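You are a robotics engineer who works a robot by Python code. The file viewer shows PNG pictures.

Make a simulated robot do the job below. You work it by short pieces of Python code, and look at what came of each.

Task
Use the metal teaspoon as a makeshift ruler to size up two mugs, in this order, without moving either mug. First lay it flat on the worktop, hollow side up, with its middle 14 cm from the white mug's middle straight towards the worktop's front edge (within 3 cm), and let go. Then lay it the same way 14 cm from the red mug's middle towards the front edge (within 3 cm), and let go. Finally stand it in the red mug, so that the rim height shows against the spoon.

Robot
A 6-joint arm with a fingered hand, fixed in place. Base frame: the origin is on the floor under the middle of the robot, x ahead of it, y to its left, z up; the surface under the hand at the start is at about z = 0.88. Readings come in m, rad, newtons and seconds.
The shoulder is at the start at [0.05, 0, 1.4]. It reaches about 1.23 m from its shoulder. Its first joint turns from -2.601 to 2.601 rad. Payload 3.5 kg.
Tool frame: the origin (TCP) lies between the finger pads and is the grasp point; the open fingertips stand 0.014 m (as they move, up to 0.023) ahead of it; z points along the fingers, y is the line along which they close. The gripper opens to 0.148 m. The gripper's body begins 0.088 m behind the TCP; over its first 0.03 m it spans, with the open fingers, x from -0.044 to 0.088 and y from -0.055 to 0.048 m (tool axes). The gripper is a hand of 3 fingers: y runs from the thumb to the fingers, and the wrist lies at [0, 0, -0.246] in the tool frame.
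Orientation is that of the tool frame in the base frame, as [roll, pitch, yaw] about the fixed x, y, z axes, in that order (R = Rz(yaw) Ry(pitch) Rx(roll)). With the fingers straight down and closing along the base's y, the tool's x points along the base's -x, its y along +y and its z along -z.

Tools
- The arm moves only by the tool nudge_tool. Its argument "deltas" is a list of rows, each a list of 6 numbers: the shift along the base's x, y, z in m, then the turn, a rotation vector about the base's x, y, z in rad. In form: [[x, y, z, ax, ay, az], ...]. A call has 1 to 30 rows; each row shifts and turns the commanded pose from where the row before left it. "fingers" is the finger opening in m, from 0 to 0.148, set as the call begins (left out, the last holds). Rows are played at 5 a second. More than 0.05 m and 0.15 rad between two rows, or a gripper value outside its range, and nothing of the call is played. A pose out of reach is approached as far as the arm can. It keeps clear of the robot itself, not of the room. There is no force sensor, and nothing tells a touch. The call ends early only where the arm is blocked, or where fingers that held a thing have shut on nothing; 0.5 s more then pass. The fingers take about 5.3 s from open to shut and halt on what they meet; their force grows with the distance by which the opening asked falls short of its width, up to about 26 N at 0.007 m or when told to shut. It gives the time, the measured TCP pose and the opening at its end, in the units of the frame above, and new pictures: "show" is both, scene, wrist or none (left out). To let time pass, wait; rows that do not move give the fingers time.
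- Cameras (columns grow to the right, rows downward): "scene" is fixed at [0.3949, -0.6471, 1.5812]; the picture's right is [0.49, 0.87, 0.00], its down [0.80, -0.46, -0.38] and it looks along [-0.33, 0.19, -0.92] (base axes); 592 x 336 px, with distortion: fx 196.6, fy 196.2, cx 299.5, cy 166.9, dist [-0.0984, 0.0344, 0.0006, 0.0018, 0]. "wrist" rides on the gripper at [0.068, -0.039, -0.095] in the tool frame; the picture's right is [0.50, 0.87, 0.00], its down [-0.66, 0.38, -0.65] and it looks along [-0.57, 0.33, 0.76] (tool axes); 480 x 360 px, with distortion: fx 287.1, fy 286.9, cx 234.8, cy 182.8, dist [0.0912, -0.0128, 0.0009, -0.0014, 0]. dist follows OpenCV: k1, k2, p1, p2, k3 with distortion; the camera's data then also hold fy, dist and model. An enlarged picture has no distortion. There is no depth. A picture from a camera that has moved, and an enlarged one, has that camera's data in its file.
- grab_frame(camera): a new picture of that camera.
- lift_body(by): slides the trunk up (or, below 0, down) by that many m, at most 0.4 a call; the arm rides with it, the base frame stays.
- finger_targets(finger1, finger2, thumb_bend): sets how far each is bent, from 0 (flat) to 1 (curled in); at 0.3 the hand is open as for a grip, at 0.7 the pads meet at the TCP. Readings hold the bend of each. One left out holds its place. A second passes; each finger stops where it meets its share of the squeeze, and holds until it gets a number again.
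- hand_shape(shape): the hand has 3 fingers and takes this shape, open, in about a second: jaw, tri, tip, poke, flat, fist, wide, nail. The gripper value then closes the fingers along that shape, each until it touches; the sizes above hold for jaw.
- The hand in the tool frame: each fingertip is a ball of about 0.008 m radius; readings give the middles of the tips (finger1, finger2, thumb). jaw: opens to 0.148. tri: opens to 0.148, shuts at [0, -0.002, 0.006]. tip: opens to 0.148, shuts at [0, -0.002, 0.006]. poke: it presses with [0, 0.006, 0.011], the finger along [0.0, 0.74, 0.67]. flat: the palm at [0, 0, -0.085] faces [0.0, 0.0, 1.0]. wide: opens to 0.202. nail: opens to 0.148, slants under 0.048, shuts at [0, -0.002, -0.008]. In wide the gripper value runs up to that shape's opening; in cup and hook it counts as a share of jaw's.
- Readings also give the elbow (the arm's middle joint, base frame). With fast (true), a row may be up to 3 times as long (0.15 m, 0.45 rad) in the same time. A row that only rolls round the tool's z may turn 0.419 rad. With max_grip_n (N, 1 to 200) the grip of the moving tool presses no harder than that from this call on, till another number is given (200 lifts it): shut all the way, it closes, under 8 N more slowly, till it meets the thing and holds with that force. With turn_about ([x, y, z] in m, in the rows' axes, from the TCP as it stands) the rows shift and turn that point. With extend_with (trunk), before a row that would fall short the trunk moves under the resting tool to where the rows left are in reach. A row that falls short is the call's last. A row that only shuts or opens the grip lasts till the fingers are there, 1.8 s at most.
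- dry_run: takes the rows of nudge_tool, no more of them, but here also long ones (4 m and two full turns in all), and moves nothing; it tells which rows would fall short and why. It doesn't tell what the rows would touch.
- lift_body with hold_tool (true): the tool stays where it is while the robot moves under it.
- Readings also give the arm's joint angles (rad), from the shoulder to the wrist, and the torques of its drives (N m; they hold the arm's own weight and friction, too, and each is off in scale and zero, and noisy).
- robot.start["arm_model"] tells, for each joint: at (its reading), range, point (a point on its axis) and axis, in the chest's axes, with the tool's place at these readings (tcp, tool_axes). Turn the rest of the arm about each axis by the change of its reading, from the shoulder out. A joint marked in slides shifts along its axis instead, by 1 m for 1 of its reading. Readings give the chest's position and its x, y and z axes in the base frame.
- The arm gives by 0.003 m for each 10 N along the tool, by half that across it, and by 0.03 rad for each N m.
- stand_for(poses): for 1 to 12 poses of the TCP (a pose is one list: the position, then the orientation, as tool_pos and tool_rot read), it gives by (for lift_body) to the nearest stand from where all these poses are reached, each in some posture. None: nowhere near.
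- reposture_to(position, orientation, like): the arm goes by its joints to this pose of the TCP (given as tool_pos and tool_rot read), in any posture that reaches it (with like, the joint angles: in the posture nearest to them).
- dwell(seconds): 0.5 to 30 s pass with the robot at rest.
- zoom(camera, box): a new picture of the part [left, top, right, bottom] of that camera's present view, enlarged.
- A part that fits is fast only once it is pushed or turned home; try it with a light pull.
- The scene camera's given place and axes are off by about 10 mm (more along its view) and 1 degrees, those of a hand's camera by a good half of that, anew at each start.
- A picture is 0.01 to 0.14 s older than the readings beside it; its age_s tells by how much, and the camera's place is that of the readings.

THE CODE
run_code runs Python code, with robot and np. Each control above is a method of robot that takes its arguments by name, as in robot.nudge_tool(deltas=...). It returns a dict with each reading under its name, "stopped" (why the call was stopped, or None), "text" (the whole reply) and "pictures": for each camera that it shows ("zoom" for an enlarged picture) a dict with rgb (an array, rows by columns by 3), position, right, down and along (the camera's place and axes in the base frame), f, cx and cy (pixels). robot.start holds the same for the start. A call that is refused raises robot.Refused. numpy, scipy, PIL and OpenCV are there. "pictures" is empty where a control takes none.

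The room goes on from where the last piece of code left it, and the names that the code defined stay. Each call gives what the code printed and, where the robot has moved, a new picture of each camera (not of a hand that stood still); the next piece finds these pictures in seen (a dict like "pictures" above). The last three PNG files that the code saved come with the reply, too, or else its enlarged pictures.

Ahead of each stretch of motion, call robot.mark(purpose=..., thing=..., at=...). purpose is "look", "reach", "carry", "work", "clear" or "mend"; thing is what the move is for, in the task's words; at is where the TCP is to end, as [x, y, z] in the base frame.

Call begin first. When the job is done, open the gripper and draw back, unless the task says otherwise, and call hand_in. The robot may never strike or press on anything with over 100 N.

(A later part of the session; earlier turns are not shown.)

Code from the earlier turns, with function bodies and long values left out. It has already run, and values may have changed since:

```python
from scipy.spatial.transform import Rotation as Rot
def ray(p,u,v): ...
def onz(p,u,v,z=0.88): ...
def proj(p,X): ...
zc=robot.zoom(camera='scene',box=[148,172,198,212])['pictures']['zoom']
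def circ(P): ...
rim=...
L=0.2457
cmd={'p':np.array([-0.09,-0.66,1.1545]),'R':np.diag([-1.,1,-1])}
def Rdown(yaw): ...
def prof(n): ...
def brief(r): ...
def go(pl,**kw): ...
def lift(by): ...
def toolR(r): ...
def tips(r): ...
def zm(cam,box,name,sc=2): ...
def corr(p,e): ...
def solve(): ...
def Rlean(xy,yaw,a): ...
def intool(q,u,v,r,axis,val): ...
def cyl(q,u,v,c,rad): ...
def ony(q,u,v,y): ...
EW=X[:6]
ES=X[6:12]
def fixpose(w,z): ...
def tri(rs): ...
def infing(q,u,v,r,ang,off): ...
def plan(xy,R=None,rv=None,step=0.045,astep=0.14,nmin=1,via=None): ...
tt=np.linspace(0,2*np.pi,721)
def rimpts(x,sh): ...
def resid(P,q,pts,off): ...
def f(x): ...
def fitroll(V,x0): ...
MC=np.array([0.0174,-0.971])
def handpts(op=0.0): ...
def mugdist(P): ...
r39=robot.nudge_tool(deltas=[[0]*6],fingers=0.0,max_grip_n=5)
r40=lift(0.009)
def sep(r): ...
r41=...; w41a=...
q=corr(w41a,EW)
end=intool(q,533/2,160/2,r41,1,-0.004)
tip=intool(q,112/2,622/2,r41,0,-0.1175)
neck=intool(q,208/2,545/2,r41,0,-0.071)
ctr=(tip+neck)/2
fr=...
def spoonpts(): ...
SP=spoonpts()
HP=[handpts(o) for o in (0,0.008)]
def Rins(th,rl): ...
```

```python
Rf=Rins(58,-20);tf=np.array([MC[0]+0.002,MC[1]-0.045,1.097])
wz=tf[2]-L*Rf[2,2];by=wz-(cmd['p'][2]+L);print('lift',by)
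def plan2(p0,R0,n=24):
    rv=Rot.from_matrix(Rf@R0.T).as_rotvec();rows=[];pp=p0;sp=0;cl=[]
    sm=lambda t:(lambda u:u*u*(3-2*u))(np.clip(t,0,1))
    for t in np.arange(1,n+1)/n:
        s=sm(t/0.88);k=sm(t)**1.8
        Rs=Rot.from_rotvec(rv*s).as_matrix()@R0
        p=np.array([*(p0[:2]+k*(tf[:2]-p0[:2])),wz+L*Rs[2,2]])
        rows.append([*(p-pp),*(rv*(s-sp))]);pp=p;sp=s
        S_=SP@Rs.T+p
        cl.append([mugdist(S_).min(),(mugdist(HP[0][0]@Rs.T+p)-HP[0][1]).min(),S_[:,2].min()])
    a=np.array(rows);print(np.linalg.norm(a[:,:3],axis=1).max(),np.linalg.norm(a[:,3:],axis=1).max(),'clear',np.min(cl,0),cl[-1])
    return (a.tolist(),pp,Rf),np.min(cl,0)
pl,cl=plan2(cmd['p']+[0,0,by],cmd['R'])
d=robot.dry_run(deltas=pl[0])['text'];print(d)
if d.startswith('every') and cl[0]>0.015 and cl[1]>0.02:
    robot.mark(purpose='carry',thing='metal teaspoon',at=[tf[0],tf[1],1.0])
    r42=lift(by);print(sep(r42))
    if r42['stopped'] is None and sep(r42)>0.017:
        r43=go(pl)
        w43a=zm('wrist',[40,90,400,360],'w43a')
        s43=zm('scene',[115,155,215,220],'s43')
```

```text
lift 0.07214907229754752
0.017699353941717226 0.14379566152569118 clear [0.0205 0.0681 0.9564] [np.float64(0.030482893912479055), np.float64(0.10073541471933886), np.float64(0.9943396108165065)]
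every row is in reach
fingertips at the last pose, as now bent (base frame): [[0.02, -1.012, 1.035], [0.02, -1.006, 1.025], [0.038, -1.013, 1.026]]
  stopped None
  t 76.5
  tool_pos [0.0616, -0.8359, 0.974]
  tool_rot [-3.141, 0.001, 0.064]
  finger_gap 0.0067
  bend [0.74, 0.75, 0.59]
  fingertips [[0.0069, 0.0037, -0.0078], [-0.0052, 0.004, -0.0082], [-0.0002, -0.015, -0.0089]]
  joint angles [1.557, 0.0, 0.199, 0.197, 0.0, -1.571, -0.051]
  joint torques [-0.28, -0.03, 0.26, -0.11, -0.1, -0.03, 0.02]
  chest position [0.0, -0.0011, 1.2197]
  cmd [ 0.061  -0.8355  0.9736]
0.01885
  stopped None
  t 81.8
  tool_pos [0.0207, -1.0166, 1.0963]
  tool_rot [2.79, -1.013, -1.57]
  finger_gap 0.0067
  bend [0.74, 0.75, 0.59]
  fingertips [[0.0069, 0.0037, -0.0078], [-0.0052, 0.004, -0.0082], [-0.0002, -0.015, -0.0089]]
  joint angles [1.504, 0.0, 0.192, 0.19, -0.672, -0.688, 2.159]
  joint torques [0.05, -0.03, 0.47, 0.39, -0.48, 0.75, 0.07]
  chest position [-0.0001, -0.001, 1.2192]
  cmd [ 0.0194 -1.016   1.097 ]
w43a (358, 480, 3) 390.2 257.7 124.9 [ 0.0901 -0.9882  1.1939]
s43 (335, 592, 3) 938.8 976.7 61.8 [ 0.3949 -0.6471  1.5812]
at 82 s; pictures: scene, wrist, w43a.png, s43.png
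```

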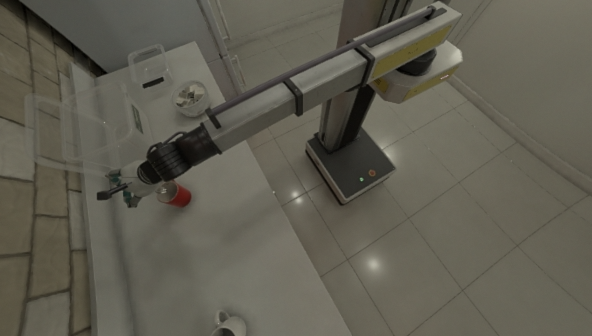

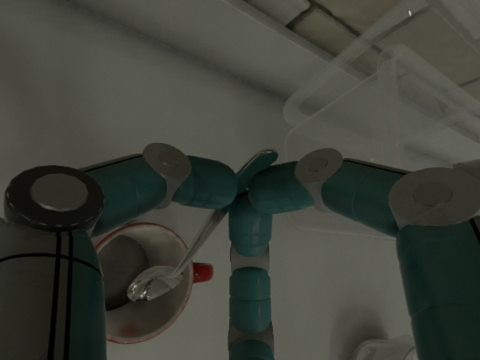

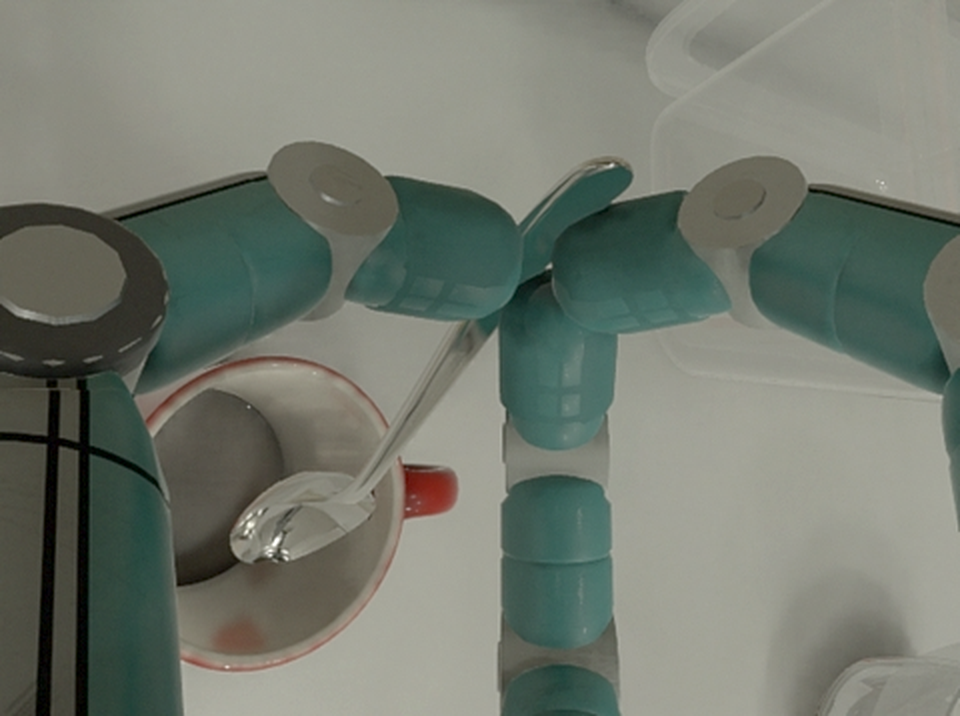

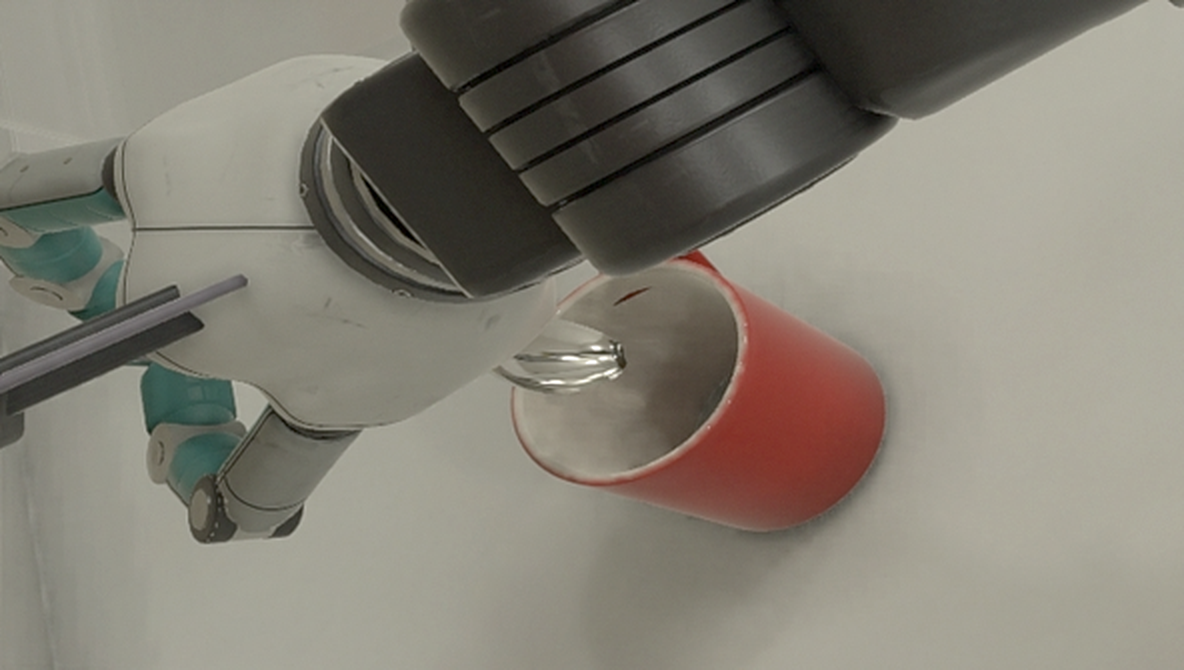

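```python
q=corr(w43a,EW)
rm=[(150,415),(205,370),(270,356),(335,375),(385,425),(405,495),(392,570),(345,632),(290,661),(235,671),(185,661)]
for z in (0.968,0.973,0.978): print(z,circ([onz(q,u/2,v/2,z) for u,v in rm]),circ([onz(corr(zc,ES),u/2,v/2,z) for u,v in rim])[0])
fl=[(215,389),(250,402),(275,432),(285,468),(235,567),(205,581),(180,586)]
for z in (0.882,0.886,0.89,0.895): print('floor',z,circ([onz(q,u/2,v/2,z) for u,v in fl]))
print('tip',tri([ray(q,262/2,563/2),ray(corr(s43,ES),624/2,355/2)]),np.array(r43['tool_pos'])+toolR(r43)@tip)
R=toolR(r43)
for z in (1.004,1.0,0.997,0.994):
    p=np.array([*r43['tool_pos'][:2],z]);S_=SP@R.T+p
    print(z,mugdist(S_).min().round(4),[(mugdist(P@R.T+p)-r).min().round(4) for P,r in HP],S_[:,2].min().round(4))
```

```text
0.968 (array([ 0.0188, -0.9694,  0.0409]), np.float64(0.001292487857682885)) [ 0.0143 -0.9731  0.0403]
0.973 (array([ 0.0205, -0.9699,  0.0399]), np.float64(0.0012631629069244782)) [ 0.0173 -0.9706  0.0399]
0.978 (array([ 0.0222, -0.9705,  0.039 ]), np.float64(0.0012338379566541394)) [ 0.0204 -0.968   0.0396]
floor 0.882 (array([ 0.0189, -0.9704,  0.0344]), np.float64(0.0003374738617470188))
floor 0.886 (array([ 0.0199, -0.9707,  0.034 ]), np.float64(0.00033306781524366363))
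floor 0.89 (array([ 0.0209, -0.971 ,  0.0335]), np.float64(0.00032866176879772085))
floor 0.895 (array([ 0.0221, -0.9713,  0.033 ]), np.float64(0.0003231542106763921))
tip (array([ 0.0282, -0.9594,  0.997 ]), [np.float64(0.0018), np.float64(0.0018)]) [ 0.0261 -0.9593  0.9935]
1.004 0.0102 [np.float64(0.0139), np.float64(0.0081)] 0.9013
1.0 0.0083 [np.float64(0.0111), np.float64(0.0053)] 0.8973
0.997 0.0068 [np.float64(0.0093), np.float64(0.0034)] 0.8943
0.994 0.0052 [np.float64(0.0076), np.float64(0.0019)] 0.8913
at 82 s; pictures: none, as the robot has not moved
```

```python
robot.mark(purpose='carry',thing='metal teaspoon',at=[0.02,-1.016,0.997])
r44=lift(0.997-cmd['p'][2])
w44a=zm('wrist',[40,90,400,360],'w44a')
s44=zm('scene',[135,165,205,212],'s44')
```

```text
stopped None
  t 83.5
  tool_pos [0.0216, -1.016, 0.9967]
  tool_rot [2.791, -1.011, -1.569]
  finger_gap 0.0067
  bend [0.74, 0.75, 0.59]
  fingertips [[0.0069, 0.0037, -0.0078], [-0.0052, 0.004, -0.0082], [-0.0002, -0.015, -0.0089]]
  joint angles [1.504, 0.0, 0.192, 0.19, -0.67, -0.688, 2.157]
  joint torques [0.32, -0.02, 0.22, 0.19, -0.32, 0.57, -0.02]
  chest position [-0.0, -0.0001, 1.1195]
  cmd [ 0.0194 -1.016   0.997 ]
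w44a (358, 480, 3) 390.2 257.7 124.9 [ 0.0902 -0.9893  1.0938]
s44 (335, 592, 3) 1309.4 1203.8 14.0 [ 0.3949 -0.6471  1.5812]
at 83 s; pictures: scene, wrist, w44a.png, s44.png
```

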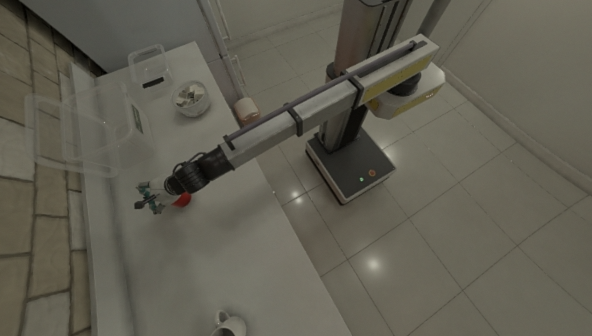

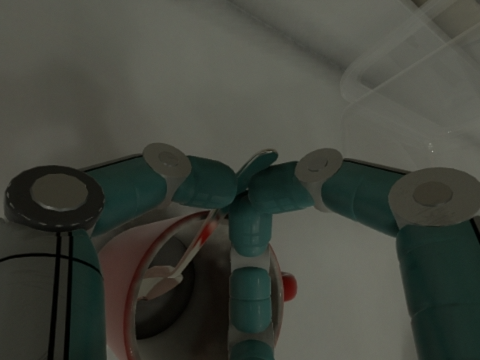

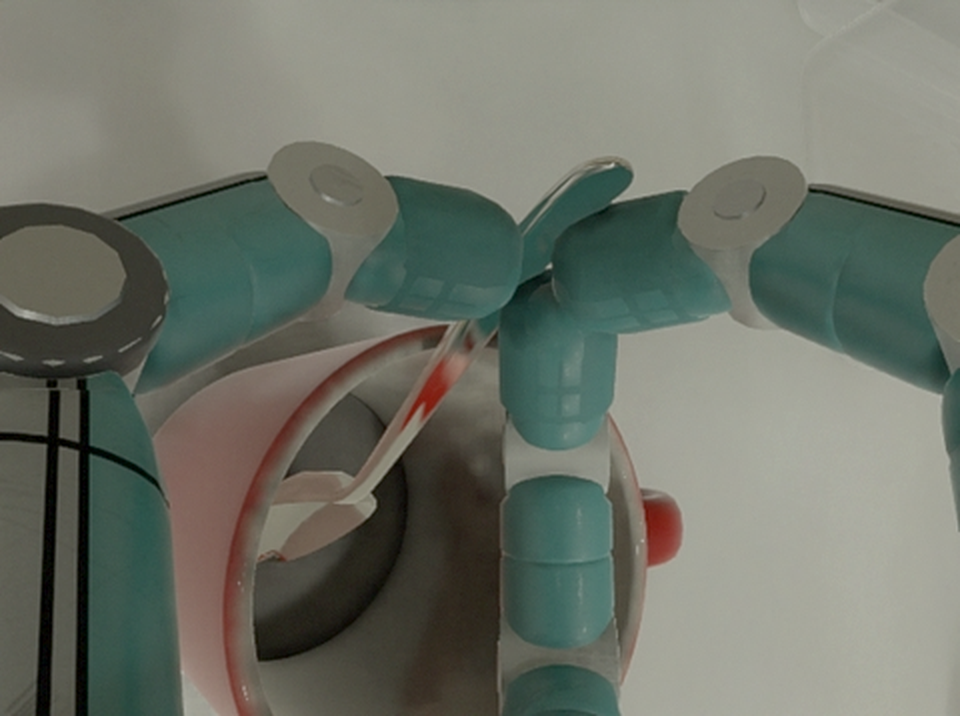

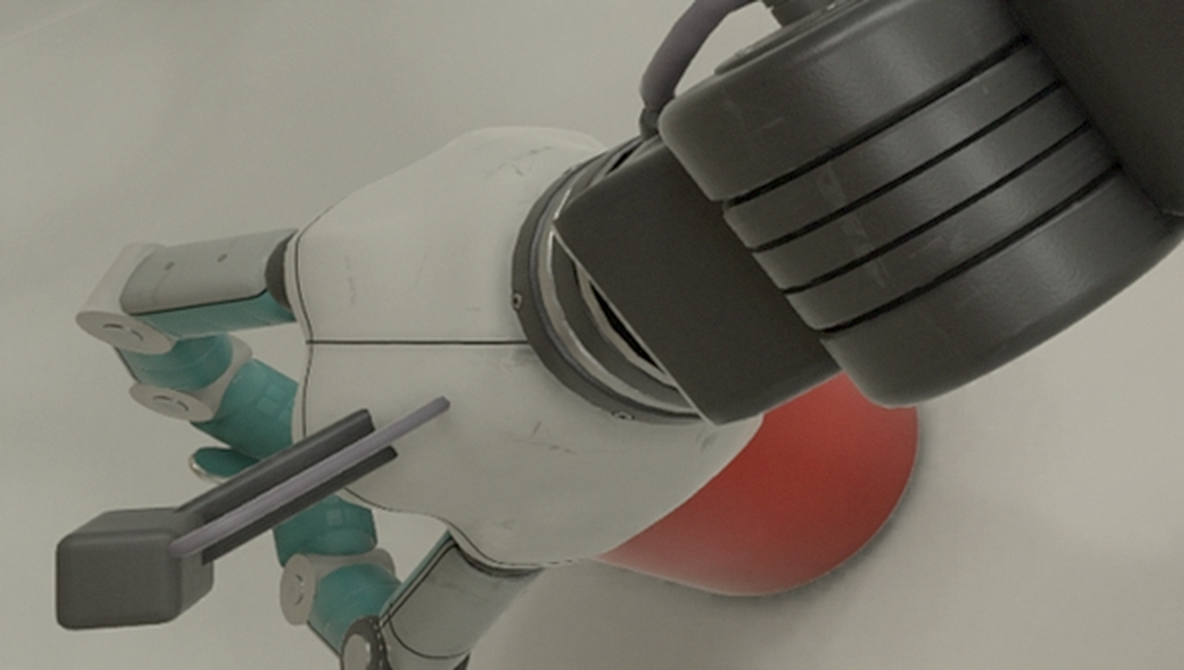

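```python
robot.mark(purpose='clear',thing='metal teaspoon',at=[0.02,-1.016,1.10])
r45=robot.nudge_tool(deltas=[[0]*6],fingers=0.017);brief(r45)
w45a=zm('wrist',[40,90,400,360],'w45a')
s45=zm('scene',[135,165,205,212],'s45')
```

```text
stopped None
  t 84.4
  tool_pos [0.0214, -1.016, 0.9965]
  tool_rot [2.791, -1.011, -1.569]
  finger_gap 0.0171
  bend [0.71, 0.71, 0.59]
  fingertips [[0.0151, 0.0086, -0.0082], [-0.0152, 0.0078, -0.0071], [-0.0002, -0.0175, -0.0081]]
  joint angles [1.504, 0.0, 0.192, 0.19, -0.67, -0.689, 2.157]
  joint torques [-0.15, -0.04, 0.25, 0.23, -0.38, 0.62, 0.02]
  chest position [-0.0, -0.0001, 1.1195]
  cmd [ 0.0194 -1.016   0.997 ]
w45a (358, 480, 3) 390.2 257.7 124.9 [ 0.09   -0.9894  1.0937]
s45 (335, 592, 3) 1309.4 1203.8 14.0 [ 0.3949 -0.6471  1.5812]
at 84 s; pictures: scene, wrist, w45a.png, s45.png
```

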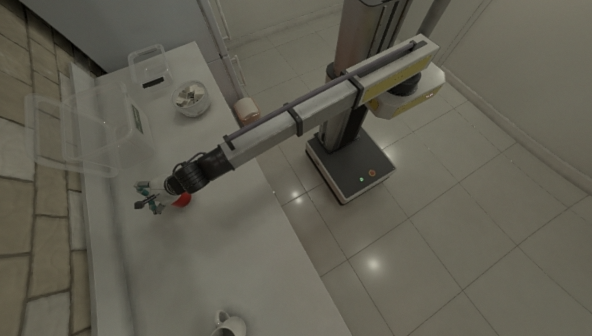

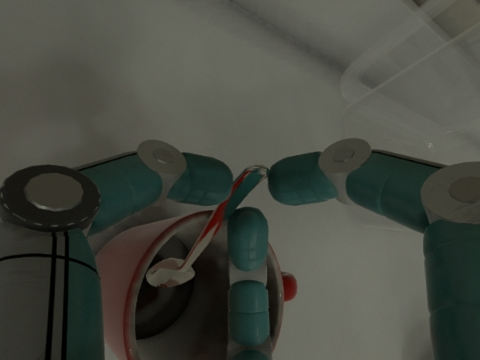

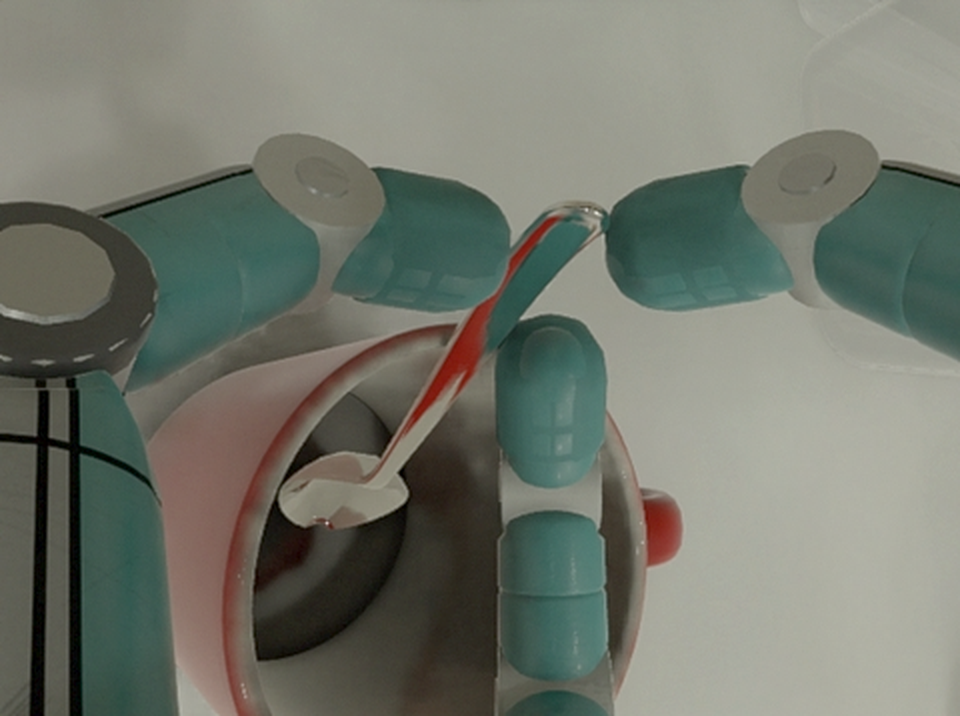

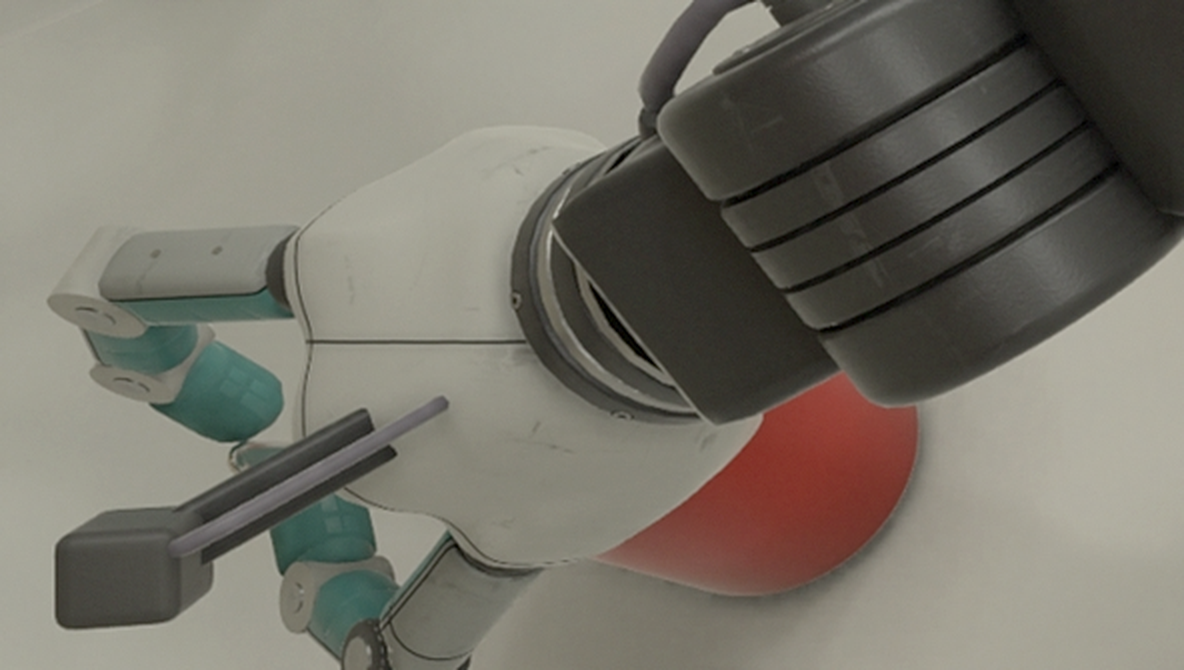

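```python
robot.mark(purpose='clear',thing='metal teaspoon',at=[0.02,-1.016,1.067])
r46=lift(0.07)
w46a=zm('wrist',[40,90,400,360],'w46a')
s46=zm('scene',[135,165,205,212],'s46')
```

```text
stopped None
  t 85.8
  tool_pos [0.0212, -1.0157, 1.0664]
  tool_rot [2.79, -1.01, -1.569]
  finger_gap 0.0173
  bend [0.71, 0.71, 0.59]
  fingertips [[0.0135, 0.0082, -0.0086], [-0.0152, 0.0078, -0.0071], [-0.0002, -0.0175, -0.0081]]
  joint angles [1.504, 0.0, 0.192, 0.19, -0.67, -0.689, 2.157]
  joint torques [-0.12, -0.03, -0.2, -0.25, -0.47, 0.73, 0.07]
  chest position [0.0, -0.0003, 1.1904]
  cmd [ 0.0194 -1.016   1.067 ]
w46a (358, 480, 3) 390.2 257.7 124.9 [ 0.09   -0.9886  1.1635]
s46 (335, 592, 3) 1309.4 1203.8 14.0 [ 0.3949 -0.6471  1.5812]
at 86 s; pictures: scene, wrist, w46a.png, s46.png
```

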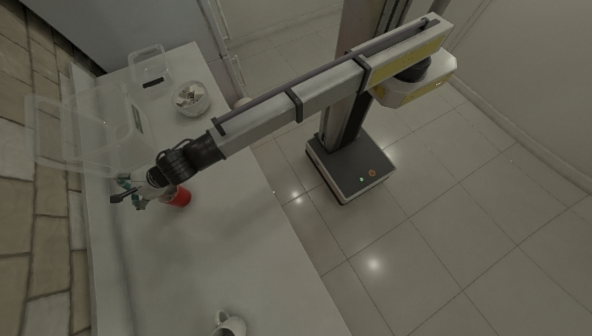

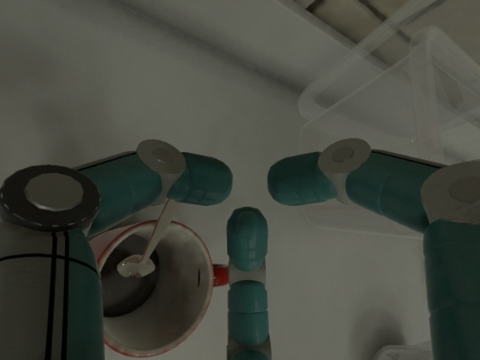

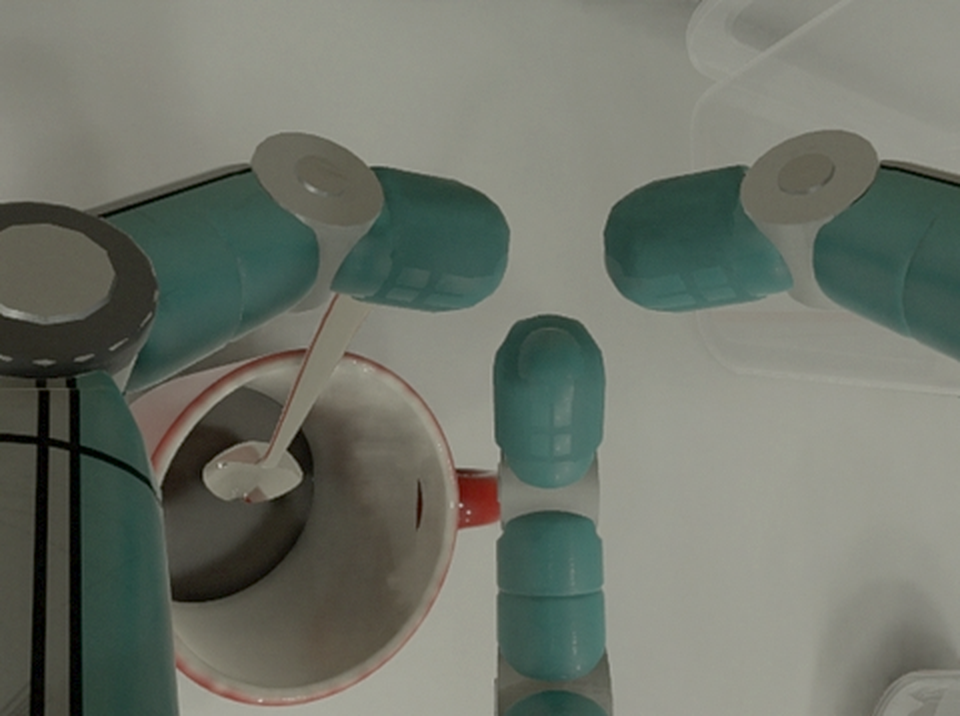

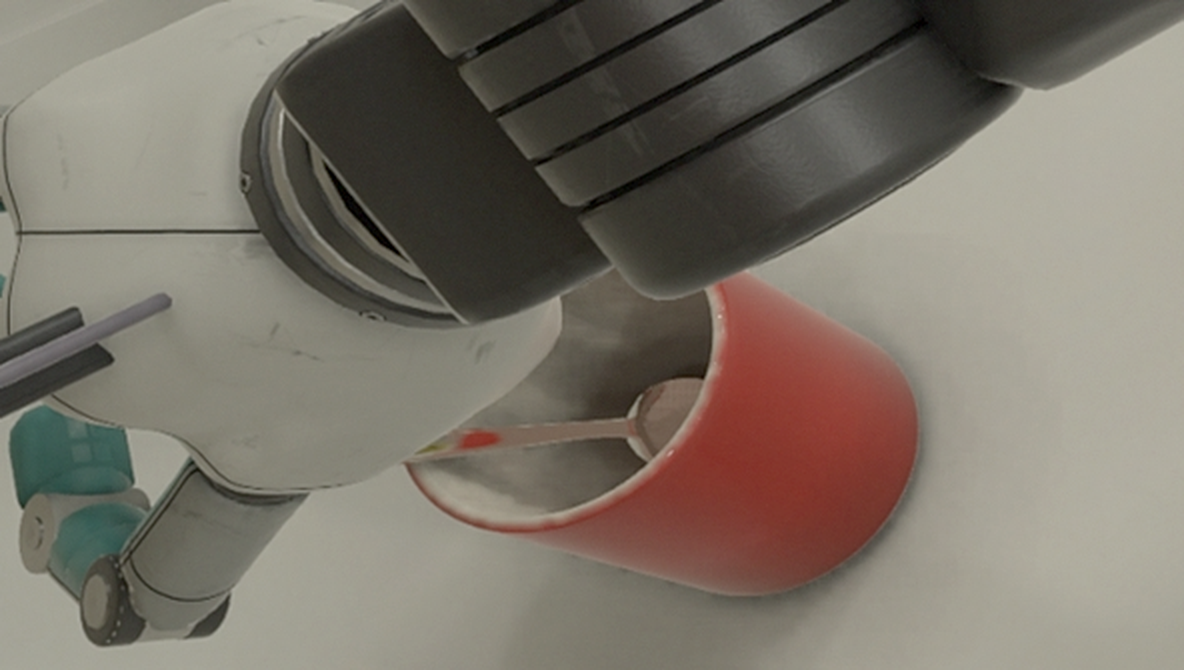

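```python
pl=plan([0.03,-0.78],step=0.02)
d=robot.dry_run(deltas=pl[0])['text'];print(len(pl[0]),d)
if d.startswith('every'):
    robot.mark(purpose='clear',thing='metal teaspoon',at=[0.03,-0.78,1.067])
    r47=go(pl,fingers=0.10,max_grip_n=200)
    s47=zm('scene',[140,166,202,212],'s47')
    s47b=zm('scene',[195,296,265,336],'s47b')
    s47c=zm('scene',[148,172,198,212],'s47c')
```

```text
15 every row is in reach
fingertips at the last pose, as now bent (base frame): [[0.027, -0.779, 1.085], [0.026, -0.763, 1.06], [0.05, -0.779, 1.068]]
  stopped None
  t 89.1
  tool_pos [0.031, -0.7797, 1.0675]
  tool_rot [2.791, -1.013, -1.569]
  finger_gap 0.0971
  bend [0.43, 0.43, 0.44]
  fingertips [[0.0501, 0.0292, 0.0057], [-0.0496, 0.0299, 0.0059], [-0.0001, -0.0582, 0.0057]]
  joint angles [1.459, 0.0, 0.075, 0.073, -0.712, -0.717, 2.211]
  joint torques [0.44, -0.04, 0.55, 0.47, -0.38, 0.61, -0.01]
  chest position [0.0, -0.0001, 1.1904]
  cmd [ 0.03  -0.78   1.067]
s47 (335, 592, 3) 1342.4 1218.2 7.1 [ 0.3949 -0.6471  1.5812]
s47b (335, 592, 3) 1397.6 825.1 -958.8 [ 0.3949 -0.6471  1.5812]
s47c (335, 592, 3) 1545.2 1338.2 -41.0 [ 0.3949 -0.6471  1.5812]
at 89 s; pictures: scene, wrist, s47.png, s47b.png, s47c.png
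```

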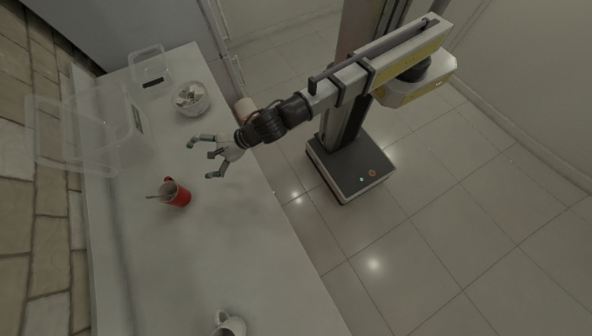

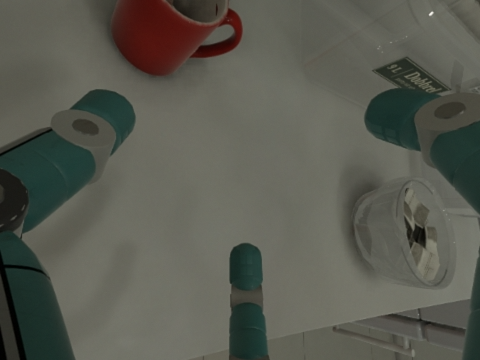

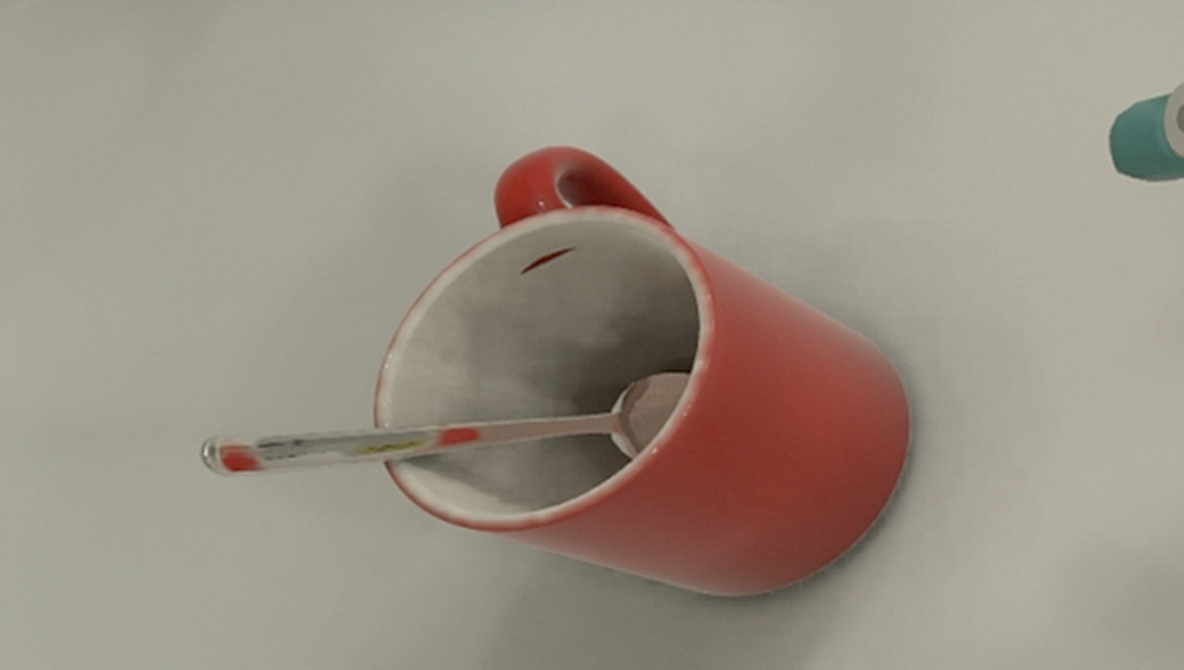

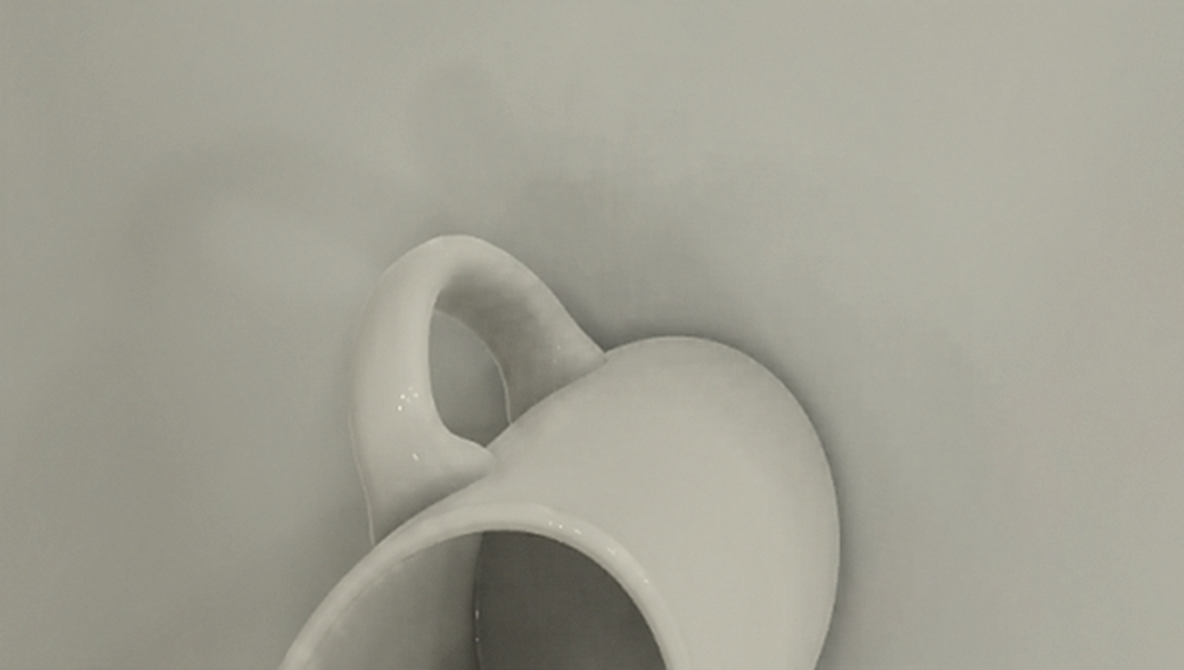

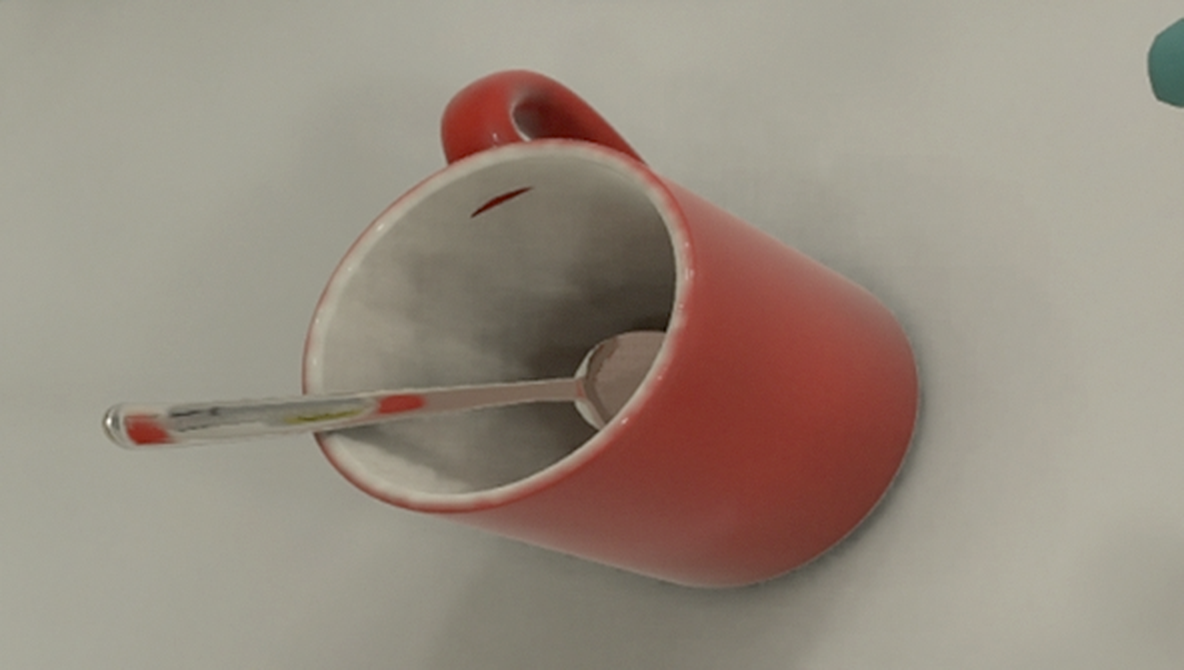

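Request:
hand_in()

```text
Handed in.
```

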